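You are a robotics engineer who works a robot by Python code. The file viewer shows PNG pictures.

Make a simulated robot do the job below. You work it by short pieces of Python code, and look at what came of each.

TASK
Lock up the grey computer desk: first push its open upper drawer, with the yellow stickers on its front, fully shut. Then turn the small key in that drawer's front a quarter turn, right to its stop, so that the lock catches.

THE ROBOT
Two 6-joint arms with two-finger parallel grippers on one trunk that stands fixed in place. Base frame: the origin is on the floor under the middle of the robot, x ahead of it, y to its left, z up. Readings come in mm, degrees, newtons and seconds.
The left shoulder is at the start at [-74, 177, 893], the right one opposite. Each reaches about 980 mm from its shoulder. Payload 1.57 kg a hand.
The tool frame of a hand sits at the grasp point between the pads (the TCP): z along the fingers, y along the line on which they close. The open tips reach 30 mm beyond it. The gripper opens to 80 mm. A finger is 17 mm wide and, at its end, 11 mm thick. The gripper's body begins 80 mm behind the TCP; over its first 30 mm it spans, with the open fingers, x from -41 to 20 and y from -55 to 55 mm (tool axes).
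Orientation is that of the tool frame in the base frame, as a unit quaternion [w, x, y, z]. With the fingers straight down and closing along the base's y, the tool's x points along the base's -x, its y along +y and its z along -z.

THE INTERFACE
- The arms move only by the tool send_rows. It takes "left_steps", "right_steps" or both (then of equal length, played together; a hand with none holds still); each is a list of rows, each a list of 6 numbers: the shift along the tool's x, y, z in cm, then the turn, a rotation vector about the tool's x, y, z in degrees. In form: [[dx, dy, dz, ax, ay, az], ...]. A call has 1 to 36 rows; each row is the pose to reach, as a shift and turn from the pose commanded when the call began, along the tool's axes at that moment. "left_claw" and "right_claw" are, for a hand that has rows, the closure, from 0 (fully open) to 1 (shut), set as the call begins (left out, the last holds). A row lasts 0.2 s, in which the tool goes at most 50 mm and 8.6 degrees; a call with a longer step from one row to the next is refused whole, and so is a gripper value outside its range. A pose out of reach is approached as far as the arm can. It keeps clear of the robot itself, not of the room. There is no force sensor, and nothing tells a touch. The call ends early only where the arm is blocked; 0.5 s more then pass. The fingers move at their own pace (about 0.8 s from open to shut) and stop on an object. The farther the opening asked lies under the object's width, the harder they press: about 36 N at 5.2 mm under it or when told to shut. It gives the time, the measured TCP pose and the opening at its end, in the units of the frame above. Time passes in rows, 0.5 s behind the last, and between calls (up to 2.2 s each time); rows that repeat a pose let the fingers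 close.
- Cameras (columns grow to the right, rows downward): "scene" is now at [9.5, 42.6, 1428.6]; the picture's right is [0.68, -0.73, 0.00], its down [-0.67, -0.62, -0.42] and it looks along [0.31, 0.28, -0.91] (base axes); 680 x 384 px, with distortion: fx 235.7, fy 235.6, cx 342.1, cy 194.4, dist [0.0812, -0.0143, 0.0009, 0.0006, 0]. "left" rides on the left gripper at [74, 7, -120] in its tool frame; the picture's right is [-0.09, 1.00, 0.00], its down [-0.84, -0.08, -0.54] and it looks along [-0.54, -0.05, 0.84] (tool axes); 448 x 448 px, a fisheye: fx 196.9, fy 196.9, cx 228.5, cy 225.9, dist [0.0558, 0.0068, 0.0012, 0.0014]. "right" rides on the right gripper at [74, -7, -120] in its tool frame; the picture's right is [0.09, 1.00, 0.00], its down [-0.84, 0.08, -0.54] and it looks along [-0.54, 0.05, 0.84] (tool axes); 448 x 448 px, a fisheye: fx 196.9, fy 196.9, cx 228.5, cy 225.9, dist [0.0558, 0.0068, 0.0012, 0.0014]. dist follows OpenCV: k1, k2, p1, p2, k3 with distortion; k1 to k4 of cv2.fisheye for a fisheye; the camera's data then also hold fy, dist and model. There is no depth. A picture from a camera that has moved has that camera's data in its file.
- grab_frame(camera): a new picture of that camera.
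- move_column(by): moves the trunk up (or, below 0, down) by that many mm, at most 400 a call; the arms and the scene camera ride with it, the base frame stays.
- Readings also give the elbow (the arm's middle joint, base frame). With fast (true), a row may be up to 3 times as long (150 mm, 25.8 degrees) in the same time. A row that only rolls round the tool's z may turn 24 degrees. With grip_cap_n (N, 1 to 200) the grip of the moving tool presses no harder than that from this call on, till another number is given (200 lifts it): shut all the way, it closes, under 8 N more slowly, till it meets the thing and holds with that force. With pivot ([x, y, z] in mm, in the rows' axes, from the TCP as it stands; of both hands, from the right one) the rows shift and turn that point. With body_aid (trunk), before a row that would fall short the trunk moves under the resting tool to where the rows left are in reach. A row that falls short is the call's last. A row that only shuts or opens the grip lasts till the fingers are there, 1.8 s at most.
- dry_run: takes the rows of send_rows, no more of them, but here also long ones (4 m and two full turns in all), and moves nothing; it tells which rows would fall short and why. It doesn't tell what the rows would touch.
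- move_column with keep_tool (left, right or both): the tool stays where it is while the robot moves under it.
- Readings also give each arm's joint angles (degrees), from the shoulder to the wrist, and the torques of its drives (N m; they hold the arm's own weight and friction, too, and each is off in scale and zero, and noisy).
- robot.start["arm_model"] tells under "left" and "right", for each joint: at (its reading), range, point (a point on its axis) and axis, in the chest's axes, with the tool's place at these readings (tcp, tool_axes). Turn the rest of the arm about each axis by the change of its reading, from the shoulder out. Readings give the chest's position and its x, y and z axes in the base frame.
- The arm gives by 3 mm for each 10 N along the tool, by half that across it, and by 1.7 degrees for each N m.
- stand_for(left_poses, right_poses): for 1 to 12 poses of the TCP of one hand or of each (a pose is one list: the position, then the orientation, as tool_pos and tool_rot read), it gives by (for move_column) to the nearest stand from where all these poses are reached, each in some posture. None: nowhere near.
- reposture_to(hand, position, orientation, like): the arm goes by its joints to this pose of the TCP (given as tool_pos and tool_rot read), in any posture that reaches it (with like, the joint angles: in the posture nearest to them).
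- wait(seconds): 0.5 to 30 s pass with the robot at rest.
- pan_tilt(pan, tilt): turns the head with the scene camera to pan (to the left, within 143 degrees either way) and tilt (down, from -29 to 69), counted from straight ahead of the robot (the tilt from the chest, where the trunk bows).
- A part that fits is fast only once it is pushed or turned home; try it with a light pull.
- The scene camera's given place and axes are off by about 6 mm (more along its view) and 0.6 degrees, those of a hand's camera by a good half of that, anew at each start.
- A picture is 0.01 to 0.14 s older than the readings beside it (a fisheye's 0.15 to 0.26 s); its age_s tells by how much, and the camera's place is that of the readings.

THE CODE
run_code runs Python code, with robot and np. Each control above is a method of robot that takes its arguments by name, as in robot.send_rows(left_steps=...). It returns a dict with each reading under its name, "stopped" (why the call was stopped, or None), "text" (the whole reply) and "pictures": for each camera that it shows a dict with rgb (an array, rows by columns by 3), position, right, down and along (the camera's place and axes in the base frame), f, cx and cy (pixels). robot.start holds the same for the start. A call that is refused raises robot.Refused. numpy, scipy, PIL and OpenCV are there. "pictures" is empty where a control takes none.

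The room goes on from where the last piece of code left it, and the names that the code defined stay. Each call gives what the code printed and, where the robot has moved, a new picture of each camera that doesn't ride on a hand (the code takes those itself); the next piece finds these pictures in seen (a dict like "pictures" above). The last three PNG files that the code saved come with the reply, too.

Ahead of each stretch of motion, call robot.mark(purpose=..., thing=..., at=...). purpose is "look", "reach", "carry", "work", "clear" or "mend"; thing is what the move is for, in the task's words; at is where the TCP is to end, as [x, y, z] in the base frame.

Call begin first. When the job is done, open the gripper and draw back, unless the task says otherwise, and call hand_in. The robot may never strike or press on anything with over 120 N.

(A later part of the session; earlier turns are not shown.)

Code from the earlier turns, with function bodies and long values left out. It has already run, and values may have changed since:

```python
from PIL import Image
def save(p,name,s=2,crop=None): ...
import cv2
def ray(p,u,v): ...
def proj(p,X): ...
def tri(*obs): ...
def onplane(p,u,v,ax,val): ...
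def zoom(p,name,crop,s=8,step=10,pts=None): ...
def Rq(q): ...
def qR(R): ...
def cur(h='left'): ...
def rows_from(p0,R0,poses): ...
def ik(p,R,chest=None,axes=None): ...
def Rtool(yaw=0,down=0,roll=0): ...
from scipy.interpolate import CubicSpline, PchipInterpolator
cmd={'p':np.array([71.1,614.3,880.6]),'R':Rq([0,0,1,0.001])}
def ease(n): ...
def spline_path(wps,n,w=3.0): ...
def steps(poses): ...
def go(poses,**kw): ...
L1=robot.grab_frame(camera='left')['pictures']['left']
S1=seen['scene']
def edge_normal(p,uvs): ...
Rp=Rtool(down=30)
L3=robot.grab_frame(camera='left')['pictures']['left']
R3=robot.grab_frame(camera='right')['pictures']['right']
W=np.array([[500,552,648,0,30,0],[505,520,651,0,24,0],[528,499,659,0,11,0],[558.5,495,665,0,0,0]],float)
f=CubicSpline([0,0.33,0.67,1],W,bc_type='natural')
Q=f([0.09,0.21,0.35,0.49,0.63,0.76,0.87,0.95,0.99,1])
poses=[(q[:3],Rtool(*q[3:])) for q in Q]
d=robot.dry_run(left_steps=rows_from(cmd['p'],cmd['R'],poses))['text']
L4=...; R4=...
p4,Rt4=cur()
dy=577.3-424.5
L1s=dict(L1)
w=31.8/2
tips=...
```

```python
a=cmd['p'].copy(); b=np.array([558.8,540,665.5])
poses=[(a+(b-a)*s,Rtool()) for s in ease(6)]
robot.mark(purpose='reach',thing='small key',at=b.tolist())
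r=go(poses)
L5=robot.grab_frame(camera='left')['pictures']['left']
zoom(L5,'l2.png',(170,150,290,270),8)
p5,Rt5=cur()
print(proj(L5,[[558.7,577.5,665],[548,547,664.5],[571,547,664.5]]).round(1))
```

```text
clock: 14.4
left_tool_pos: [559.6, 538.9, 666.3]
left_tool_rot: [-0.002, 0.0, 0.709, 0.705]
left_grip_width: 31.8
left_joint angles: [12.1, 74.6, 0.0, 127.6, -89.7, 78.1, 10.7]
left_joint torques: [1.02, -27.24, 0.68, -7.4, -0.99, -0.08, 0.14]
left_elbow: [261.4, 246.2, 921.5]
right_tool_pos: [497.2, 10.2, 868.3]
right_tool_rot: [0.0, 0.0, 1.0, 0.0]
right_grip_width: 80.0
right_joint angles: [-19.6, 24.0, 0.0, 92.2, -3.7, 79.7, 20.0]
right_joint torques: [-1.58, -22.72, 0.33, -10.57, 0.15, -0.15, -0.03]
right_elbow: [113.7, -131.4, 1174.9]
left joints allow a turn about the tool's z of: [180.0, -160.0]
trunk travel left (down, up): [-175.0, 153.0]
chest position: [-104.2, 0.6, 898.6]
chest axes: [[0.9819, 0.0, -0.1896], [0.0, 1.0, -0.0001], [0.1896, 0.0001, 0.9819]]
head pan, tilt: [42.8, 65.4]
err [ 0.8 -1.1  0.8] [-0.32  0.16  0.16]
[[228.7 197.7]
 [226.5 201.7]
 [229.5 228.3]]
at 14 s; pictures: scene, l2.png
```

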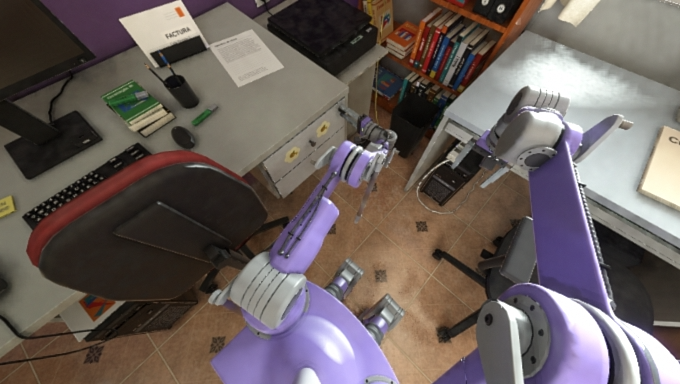

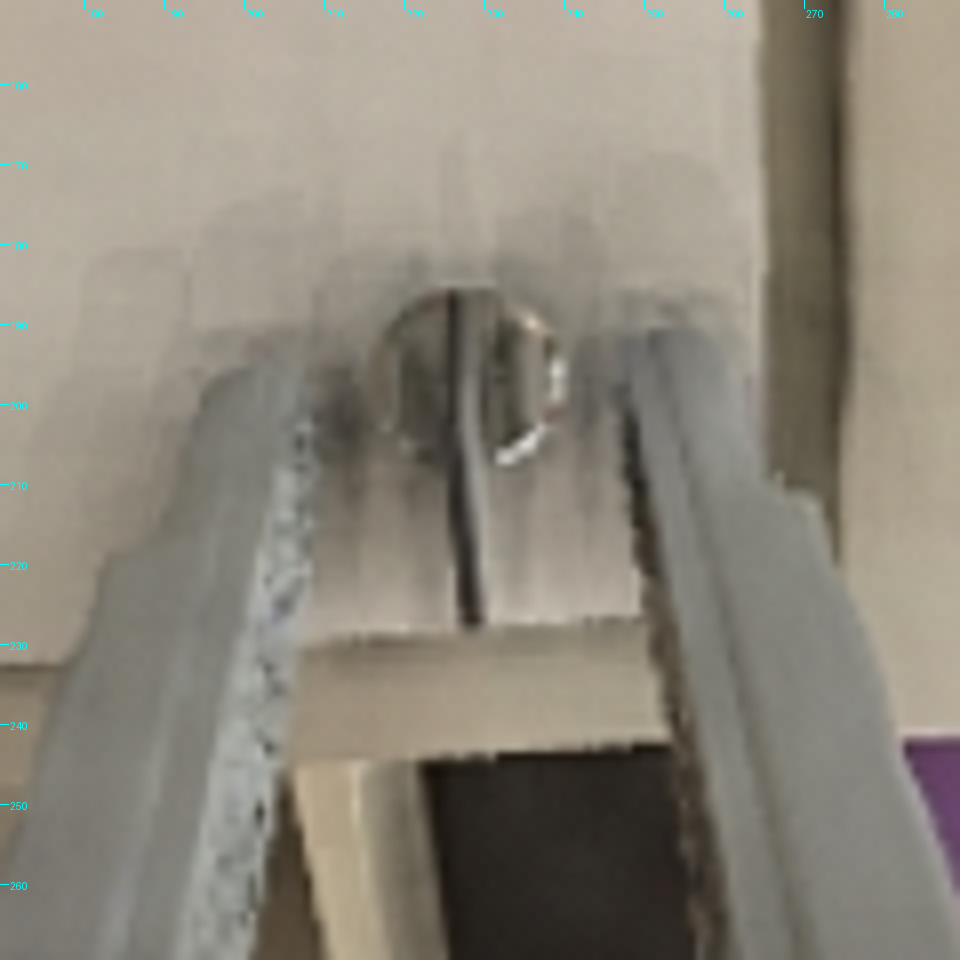

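```python
b=np.array([558.8,540,664.8])
r=go([(b,Rtool())]*3,left_claw=1.0)
L6=robot.grab_frame(camera='left')['pictures']['left']
zoom(L6,'l1.png',(170,150,290,270),7)
robot.mark(purpose='work',thing='small key',at=b.tolist())
r=go([(b,Rtool(roll=x)) for x in (3,7,10,12)])
L7=robot.grab_frame(camera='left')['pictures']['left']
zoom(L7,'l2.png',(170,150,290,270),7)
```

```text
clock: 15.6
left_tool_pos: [558.9, 540.8, 664.5]
left_tool_rot: [-0.001, -0.002, 0.707, 0.708]
left_grip_width: 2.0
left_joint angles: [12.2, 74.8, 0.0, 127.8, -89.9, 78.0, 10.9]
left_joint torques: [0.7, -26.58, 0.33, -7.15, -0.5, -0.03, 0.06]
left_elbow: [261.4, 246.2, 921.5]
right_tool_pos: [497.1, 10.1, 868.4]
right_tool_rot: [0.0, 0.0, 1.0, 0.0]
right_grip_width: 80.0
right_joint angles: [-19.6, 24.0, 0.0, 92.2, -3.7, 79.7, 20.0]
right_joint torques: [-1.63, -22.69, -0.25, -10.62, 0.17, -0.13, 0.0]
right_elbow: [113.7, -131.4, 1174.9]
left joints allow a turn about the tool's z of: [180.0, -160.0]
trunk travel left (down, up): [-175.0, 153.0]
chest position: [-104.3, 0.4, 898.6]
chest axes: [[0.9819, 0.0, -0.1895], [0.0, 1.0, 0.0001], [0.1895, -0.0001, 0.9819]]
head pan, tilt: [42.8, 65.4]
err [ 0.1  0.8 -0.3] [ 0.08 -0.08  0.24]
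clock: 16.9
left_tool_pos: [558.7, 540.8, 664.5]
left_tool_rot: [-0.068, 0.065, 0.705, 0.703]
left_grip_width: 5.5
left_joint angles: [12.2, 74.7, 0.0, 127.8, -89.9, 78.0, 0.1]
left_joint torques: [0.64, -27.34, 0.43, -7.74, -1.28, 0.2, -0.7]
left_elbow: [261.4, 246.2, 921.5]
right_tool_pos: [497.2, 10.2, 868.4]
right_tool_rot: [0.0, 0.0, 1.0, 0.0]
right_grip_width: 80.0
right_joint angles: [-19.6, 24.0, 0.0, 92.2, -3.7, 79.7, 20.0]
right_joint torques: [-1.7, -22.35, 0.62, -10.86, 0.22, -0.12, -0.05]
right_elbow: [113.7, -131.4, 1174.9]
left joints allow a turn about the tool's z of: [170.0, -170.0]
trunk travel left (down, up): [-175.0, 153.0]
chest position: [-104.2, 0.5, 898.5]
chest axes: [[0.9819, 0.0, -0.1896], [0.0, 1.0, 0.0], [0.1896, 0.0, 0.9819]]
head pan, tilt: [42.8, 65.4]
err [-0.1  0.8 -0.3] [-0.14 -1.21  0.26]
at 17 s; pictures: scene, l1.png, l2.png
```

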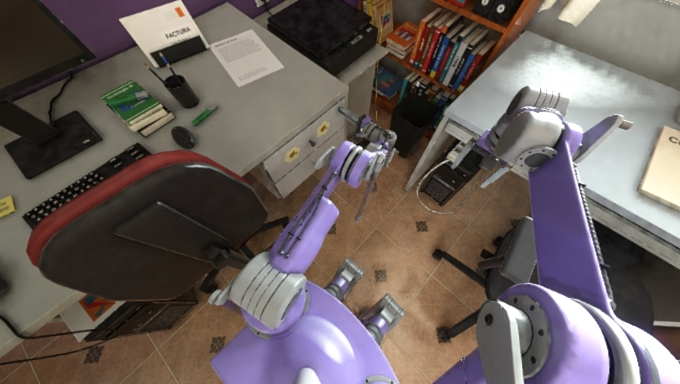

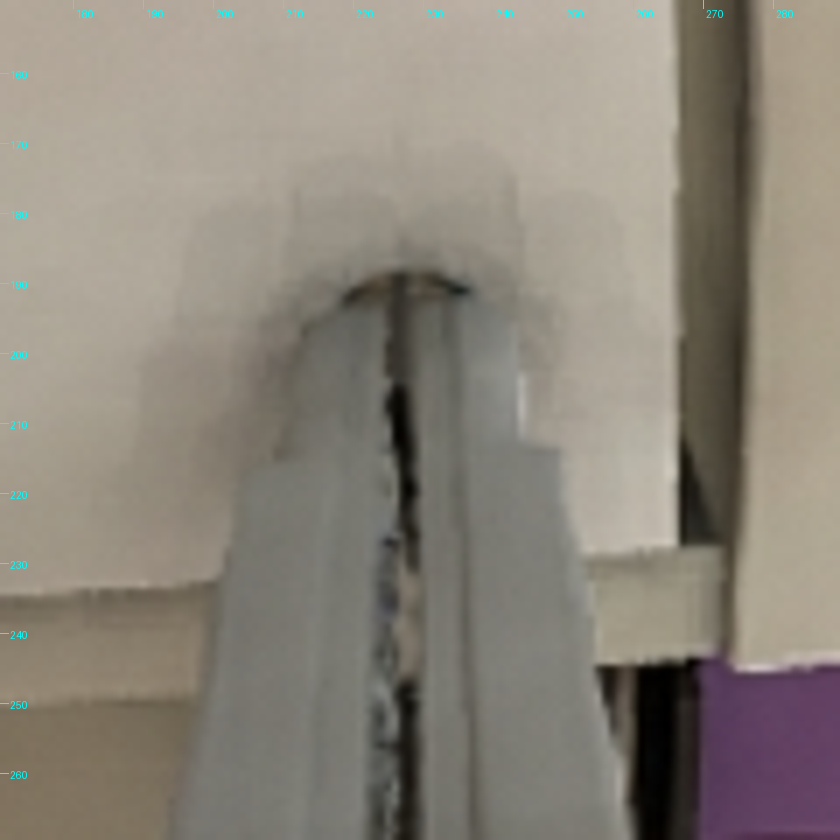

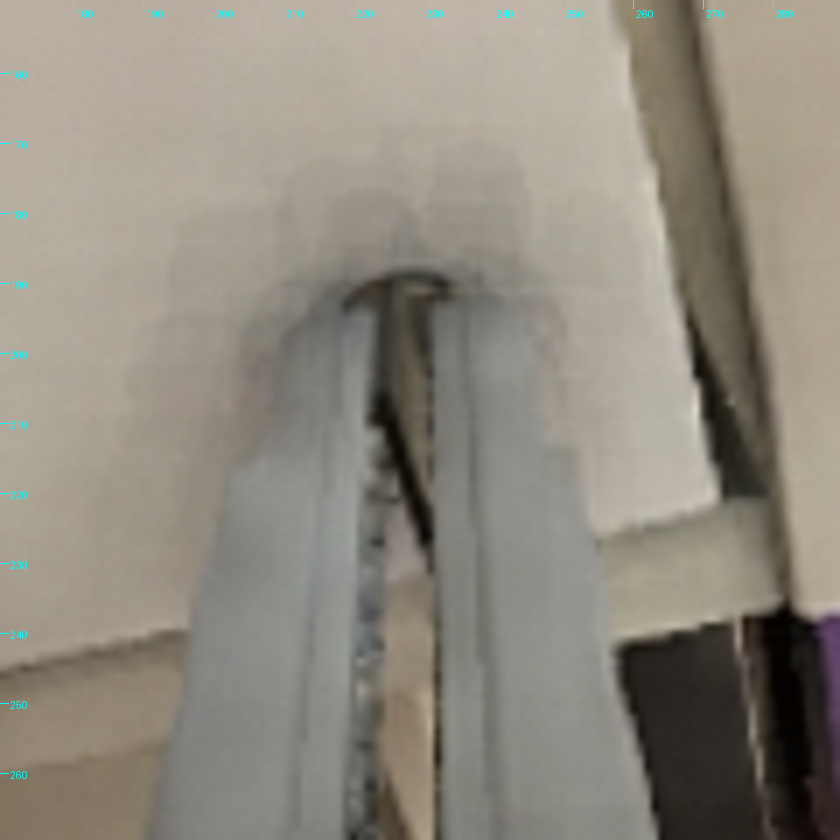

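```python
robot.mark(purpose='work',thing='small key',at=b.tolist())
r=go([(b,Rtool(roll=x)) for x in (8,2,-4,-9,-12)])
L8=robot.grab_frame(camera='left')['pictures']['left']
zoom(L8,'l2.png',(170,150,290,270),7)
```

```text
clock: 18.1
left_tool_pos: [558.6, 540.8, 664.3]
left_tool_rot: [0.073, -0.073, 0.703, 0.703]
left_grip_width: 2.3
left_joint angles: [12.2, 74.7, 0.0, 127.9, -90.0, 78.0, 22.8]
left_joint torques: [0.84, -28.59, 0.63, -7.37, -1.03, -0.09, 0.09]
left_elbow: [261.4, 246.2, 921.5]
right_tool_pos: [497.2, 10.2, 868.3]
right_tool_rot: [0.0, 0.0, 1.0, 0.0]
right_grip_width: 80.0
right_joint angles: [-19.6, 24.0, 0.0, 92.2, -3.7, 79.7, 20.0]
right_joint torques: [-1.97, -22.3, 0.13, -10.95, 0.21, -0.09, 0.04]
right_elbow: [113.7, -131.4, 1174.9]
left joints allow a turn about the tool's z of: [190.0, -150.0]
trunk travel left (down, up): [-175.0, 153.0]
chest position: [-104.1, 0.5, 898.6]
chest axes: [[0.9819, 0.0, -0.1897], [0.0, 1.0, 0.0], [0.1897, 0.0, 0.9819]]
head pan, tilt: [42.8, 65.4]
err [-0.2  0.8 -0.5] [0.   0.14 0.  ]
at 18 s; pictures: scene, l2.png
```

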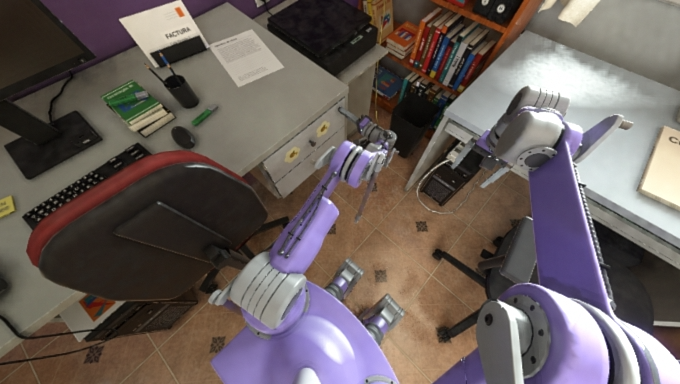

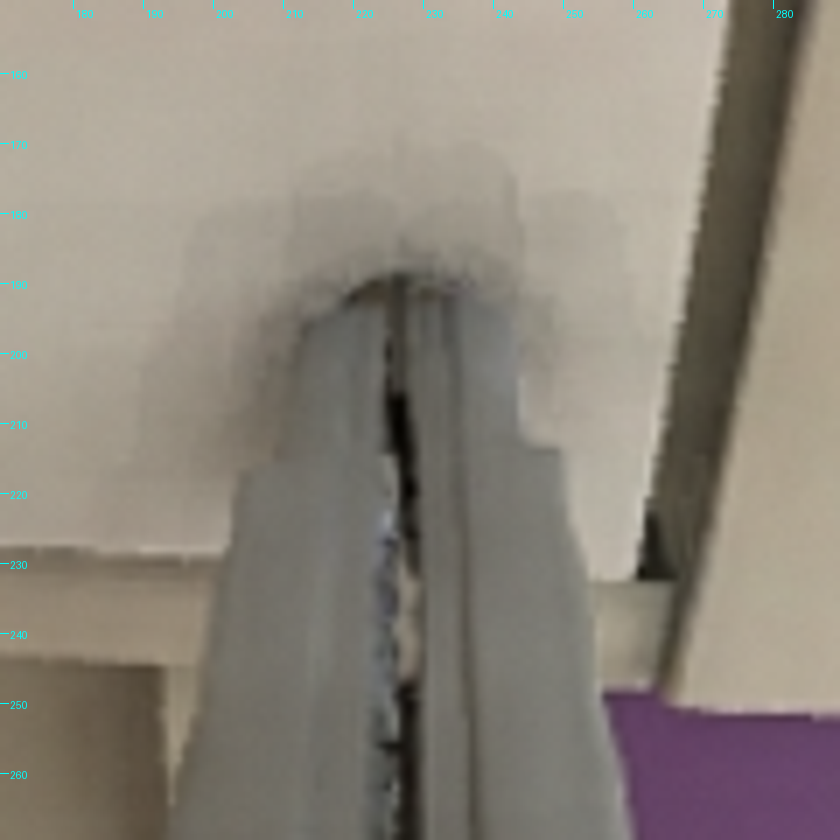

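```python
poses=[(b,Rtool(roll=x)) for x in (-16,-23,-31,-39,-47,-55,-63,-71,-78,-84,-89,-92,-94)]
d=robot.dry_run(left_steps=rows_from(cmd['p'],cmd['R'],poses))['text']; print(d)
if d.startswith('every row'):
    robot.mark(purpose='work',thing='small key',at=b.tolist())
    r=go(poses)
    L9=robot.grab_frame(camera='left')['pictures']['left']
    zoom(L9,'l2.png',(170,150,290,270),7); save(L9,'l.png',2)
```

```text
every row is in reach
clock: 21.0
left_tool_pos: [561.0, 539.7, 664.3]
left_tool_rot: [-0.511, 0.511, -0.489, -0.488]
left_grip_width: 3.0
left_joint angles: [12.2, 74.7, 0.0, 128.0, -89.9, 77.8, 103.5]
left_joint torques: [2.53, -29.2, 0.22, -7.1, -1.46, 1.03, 0.74]
left_elbow: [261.4, 246.2, 921.5]
right_tool_pos: [497.7, 10.4, 868.1]
right_tool_rot: [0.0, 0.0, 1.0, 0.0]
right_grip_width: 80.0
right_joint angles: [-19.6, 24.0, 0.0, 92.2, -3.7, 79.7, 20.0]
right_joint torques: [-1.46, -22.16, 0.47, -11.22, 0.12, -0.15, -0.03]
right_elbow: [113.7, -131.4, 1174.9]
left joints allow a turn about the tool's z of: [270.0, -60.0]
trunk travel left (down, up): [-175.0, 153.0]
chest position: [-103.7, 0.7, 898.6]
chest axes: [[0.9817, -0.0001, -0.1902], [0.0, 1.0, -0.0003], [0.1902, 0.0003, 0.9817]]
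head pan, tilt: [42.8, 65.4]
err [ 2.2 -0.3 -0.5] [-0.06  1.42 -0.06]
at 21 s; pictures: scene, l2.png, l.png
```

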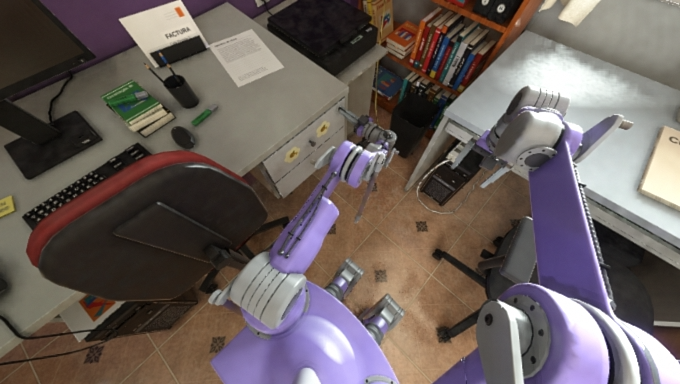

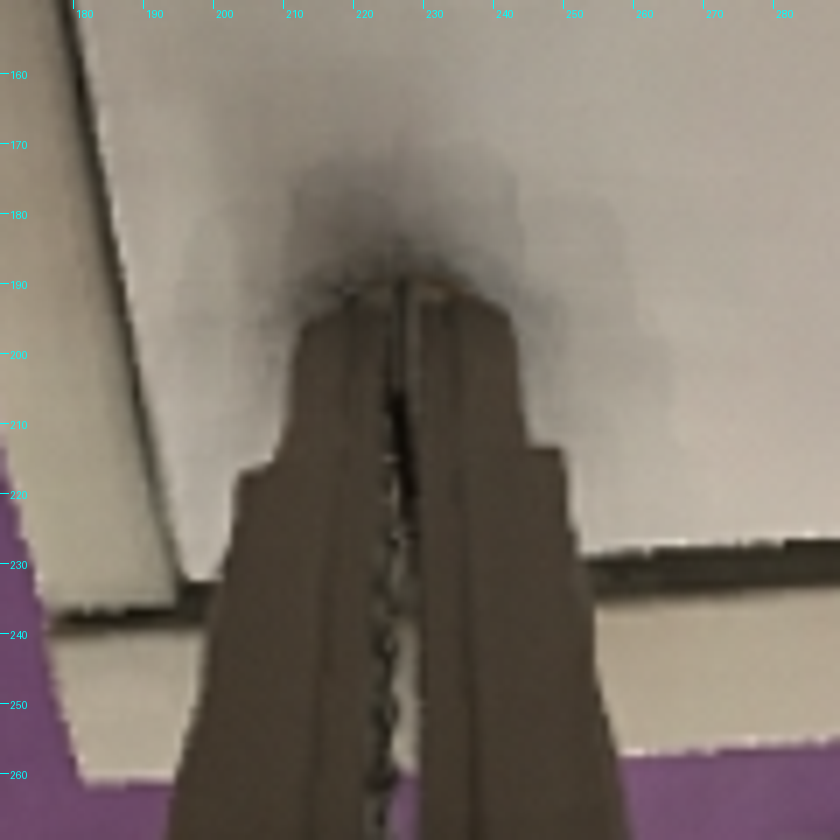

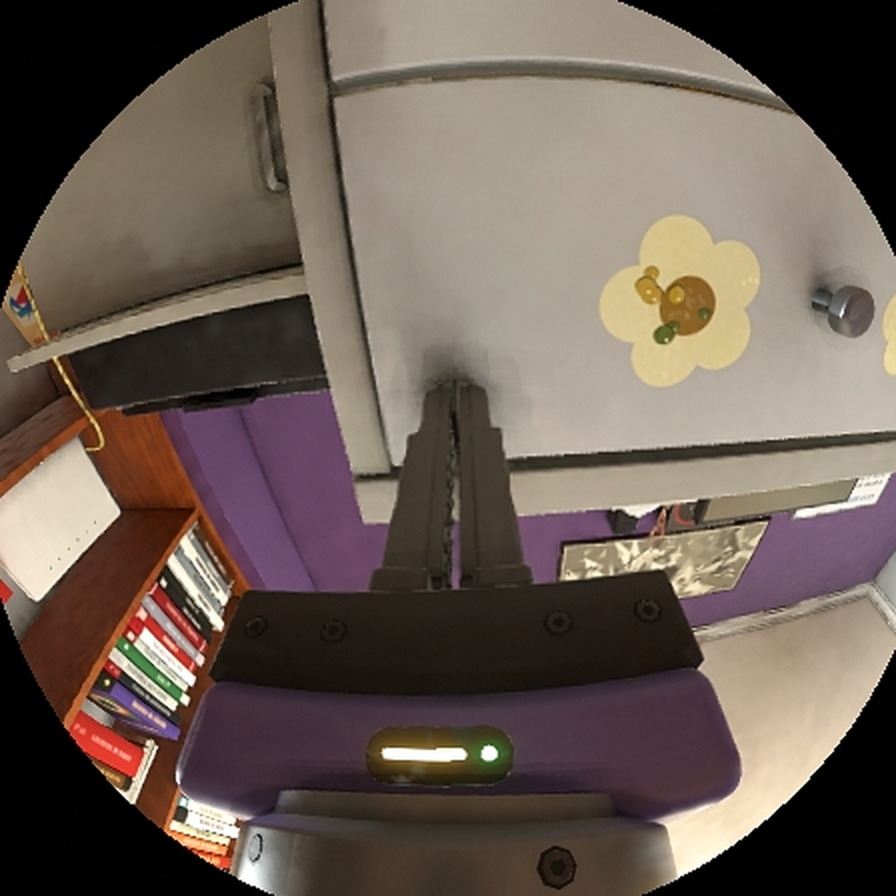

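```python
e=np.array([559.5,440,666])
b2=np.array([560,540,664.8])
poses=[(b2,Rtool(roll=-94))]*2+[(b2+(e-b2)*s,Rtool(roll=-94)) for s in ease(8)]
d=robot.dry_run(left_steps=rows_from(cmd['p'],cmd['R'],poses))['text']; print(d)
if d.startswith('every row'):
    robot.mark(purpose='clear',thing='small key',at=e.tolist())
    r=go(poses,left_claw=0.0)
    L10=robot.grab_frame(camera='left')['pictures']['left']; R10=robot.grab_frame(camera='right')['pictures']['right']
    u,v=proj(L10,[560,570,665])[0]; u=int(u);v=int(v)
    zoom(L10,'l2.png',(u-45,v-45,u+45,v+45),10); save(L10,'l.png',2); zoom(R10,'r.png',(370,170,448,260),10)
```

```text
every row is in reach
clock: 23.3
left_tool_pos: [560.7, 440.1, 664.8]
left_tool_rot: [0.518, -0.517, 0.482, 0.482]
left_grip_width: 80.2
left_joint angles: [3.7, 72.5, 0.0, 130.7, -90.1, 86.3, 104.9]
left_joint torques: [-0.07, -27.06, 0.48, -7.28, -1.03, 0.09, 0.12]
left_elbow: [264.2, 198.6, 932.2]
right_tool_pos: [497.2, 10.1, 868.3]
right_tool_rot: [0.0, 0.0, 1.0, 0.0]
right_grip_width: 80.0
right_joint angles: [-19.6, 24.0, 0.0, 92.2, -3.7, 79.7, 20.0]
right_joint torques: [-1.43, -22.37, 0.36, -11.16, 0.19, -0.15, 0.03]
right_elbow: [113.7, -131.4, 1174.9]
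left joints allow a turn about the tool's z of: [270.0, -60.0]
trunk travel left (down, up): [-175.0, 153.0]
chest position: [-104.2, 0.5, 898.6]
chest axes: [[0.9819, 0.0, -0.1896], [0.0, 1.0, 0.0], [0.1896, 0.0, 0.9819]]
head pan, tilt: [42.8, 65.4]
err [ 1.2  0.1 -1.2] [ 0.06 -0.07 -0.06]
at 23 s; pictures: scene, l2.png, l.png, r.png
```

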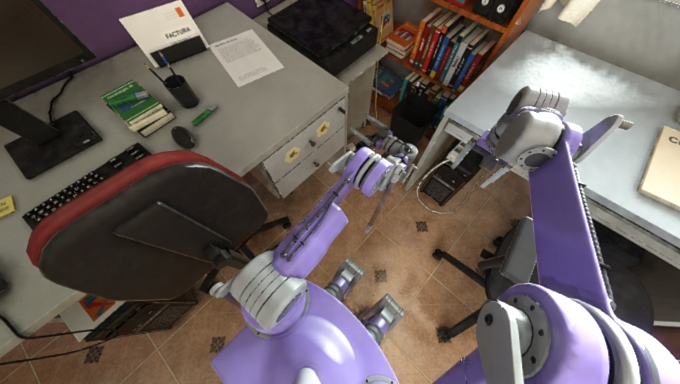

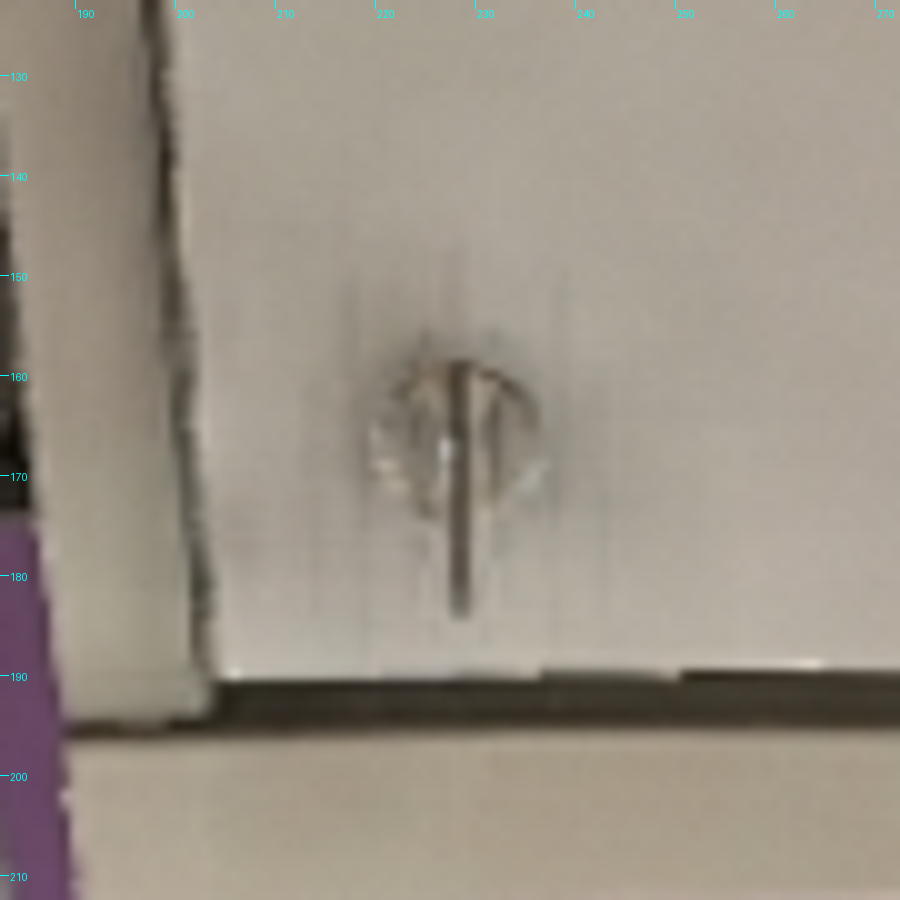

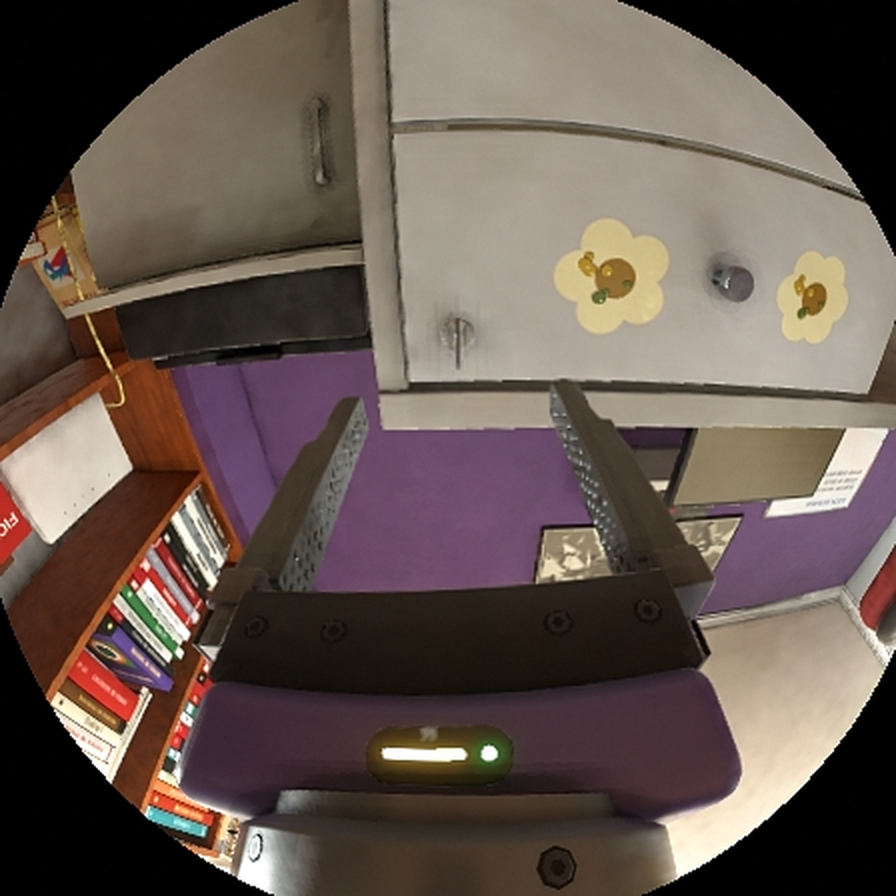

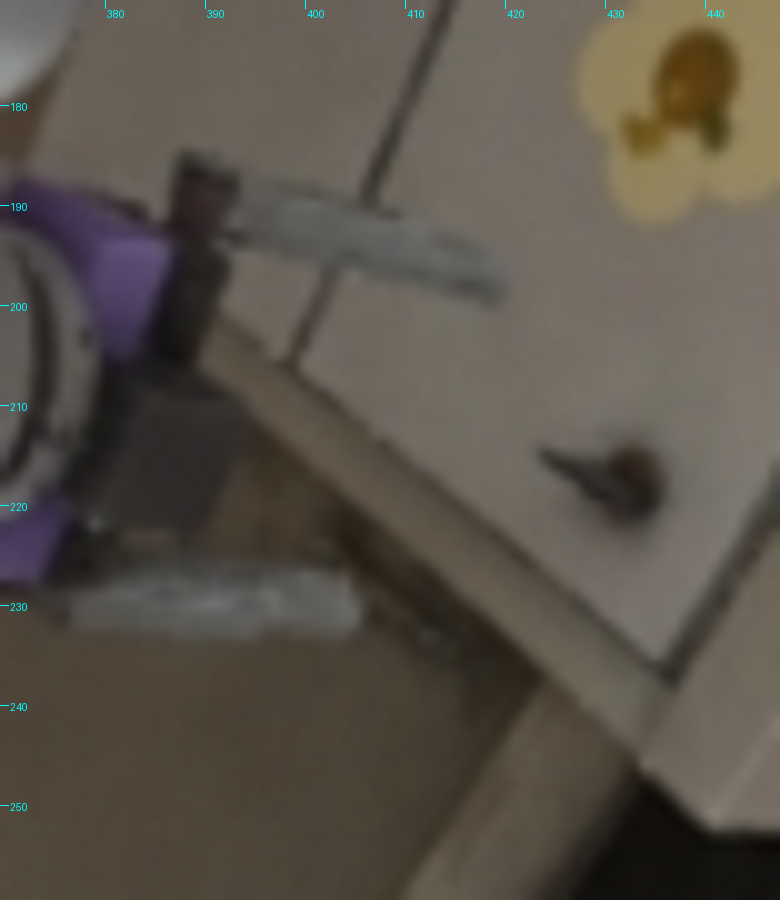

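```python
g=L10['rgb'].astype(float).mean(2)
pts=[]
for v in range(168,184):
    row=g[v,224:234]; w=np.clip(np.median(g[v,234:240])-row-12,0,None); u=(w*np.arange(224,234)).sum()/w.sum(); pts.append(onplane(L10,u,v,1,547))
pts=np.array(pts); print('key outer edge, tilt from upright (deg):',np.degrees(np.arctan(np.polyfit(pts[:,2],pts[:,0],1)[0])).round(1), pts[[0,-1]].round(1))
def shift(a,b,c):
    A=a['rgb'][c[1]:c[3],c[0]:c[2]].astype(np.float32).mean(2);B=b['rgb'][c[1]:c[3],c[0]:c[2]].astype(np.float32).mean(2)
    M=np.eye(2,3,dtype=np.float32); cv2.findTransformECC(A,B,M,cv2.MOTION_TRANSLATION); return M[:,2].round(2)
print('sticker shift px',shift(R4,R10,(424,168,446,195)),'desk corner',shift(R3,R10,(425,240,446,258)), 'drawer corner',shift(R3,R10,(431,230,444,242)))
a=Image.fromarray(np.vstack([S1['rgb'],seen['scene']['rgb']])); a.resize((1020,1152)).save('s.png')
```

```text
key outer edge, tilt from upright (deg): 0.3 [[559.6 547.  657.1]
 [559.9 547.  676.1]]
sticker shift px [ 0.04 -0.03] desk corner [-0.03  0.07] drawer corner [0.04 0.09]
at 23 s; pictures: s.png
```

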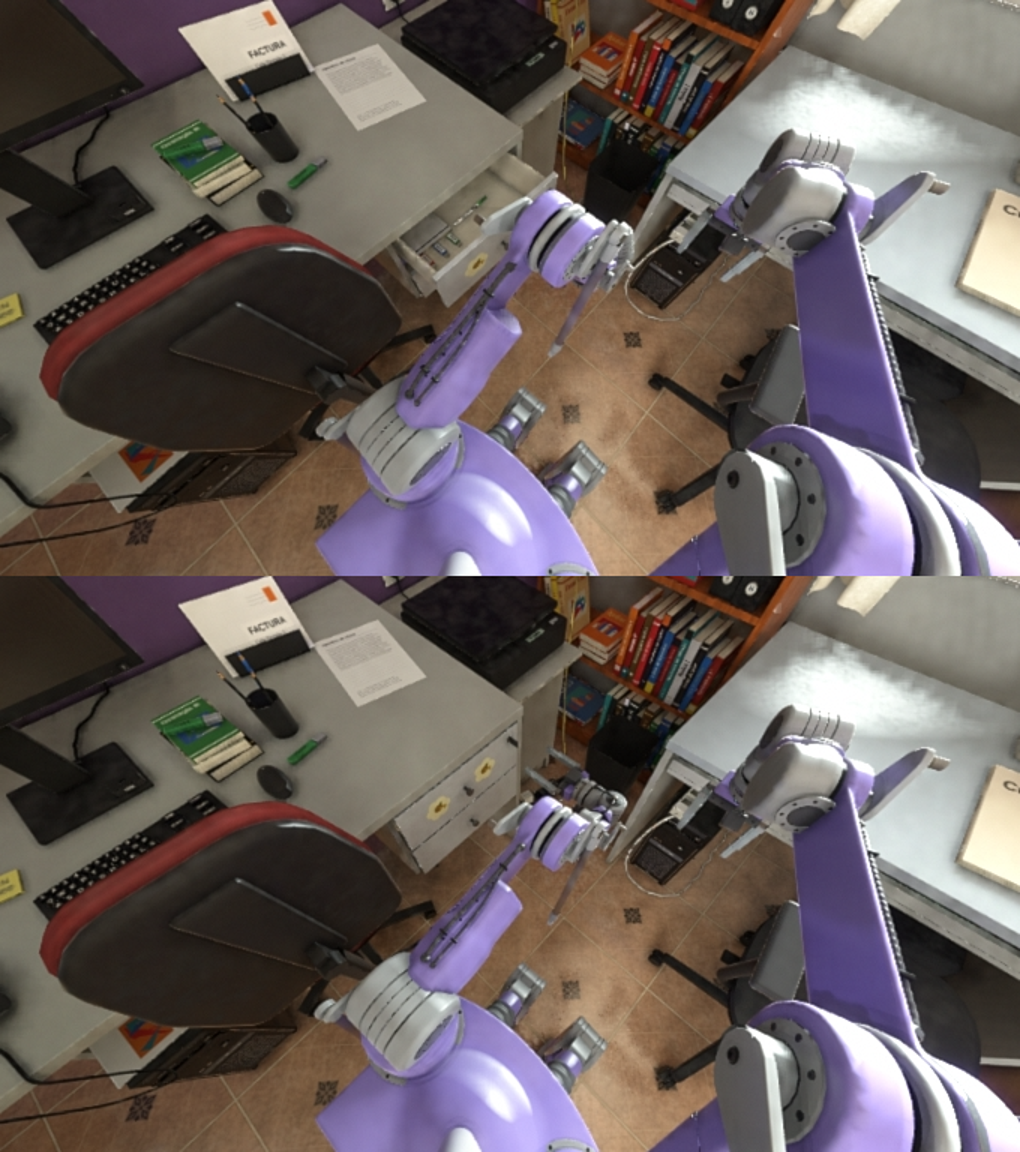

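Request:
hand_in()

```text
Handed in.
```

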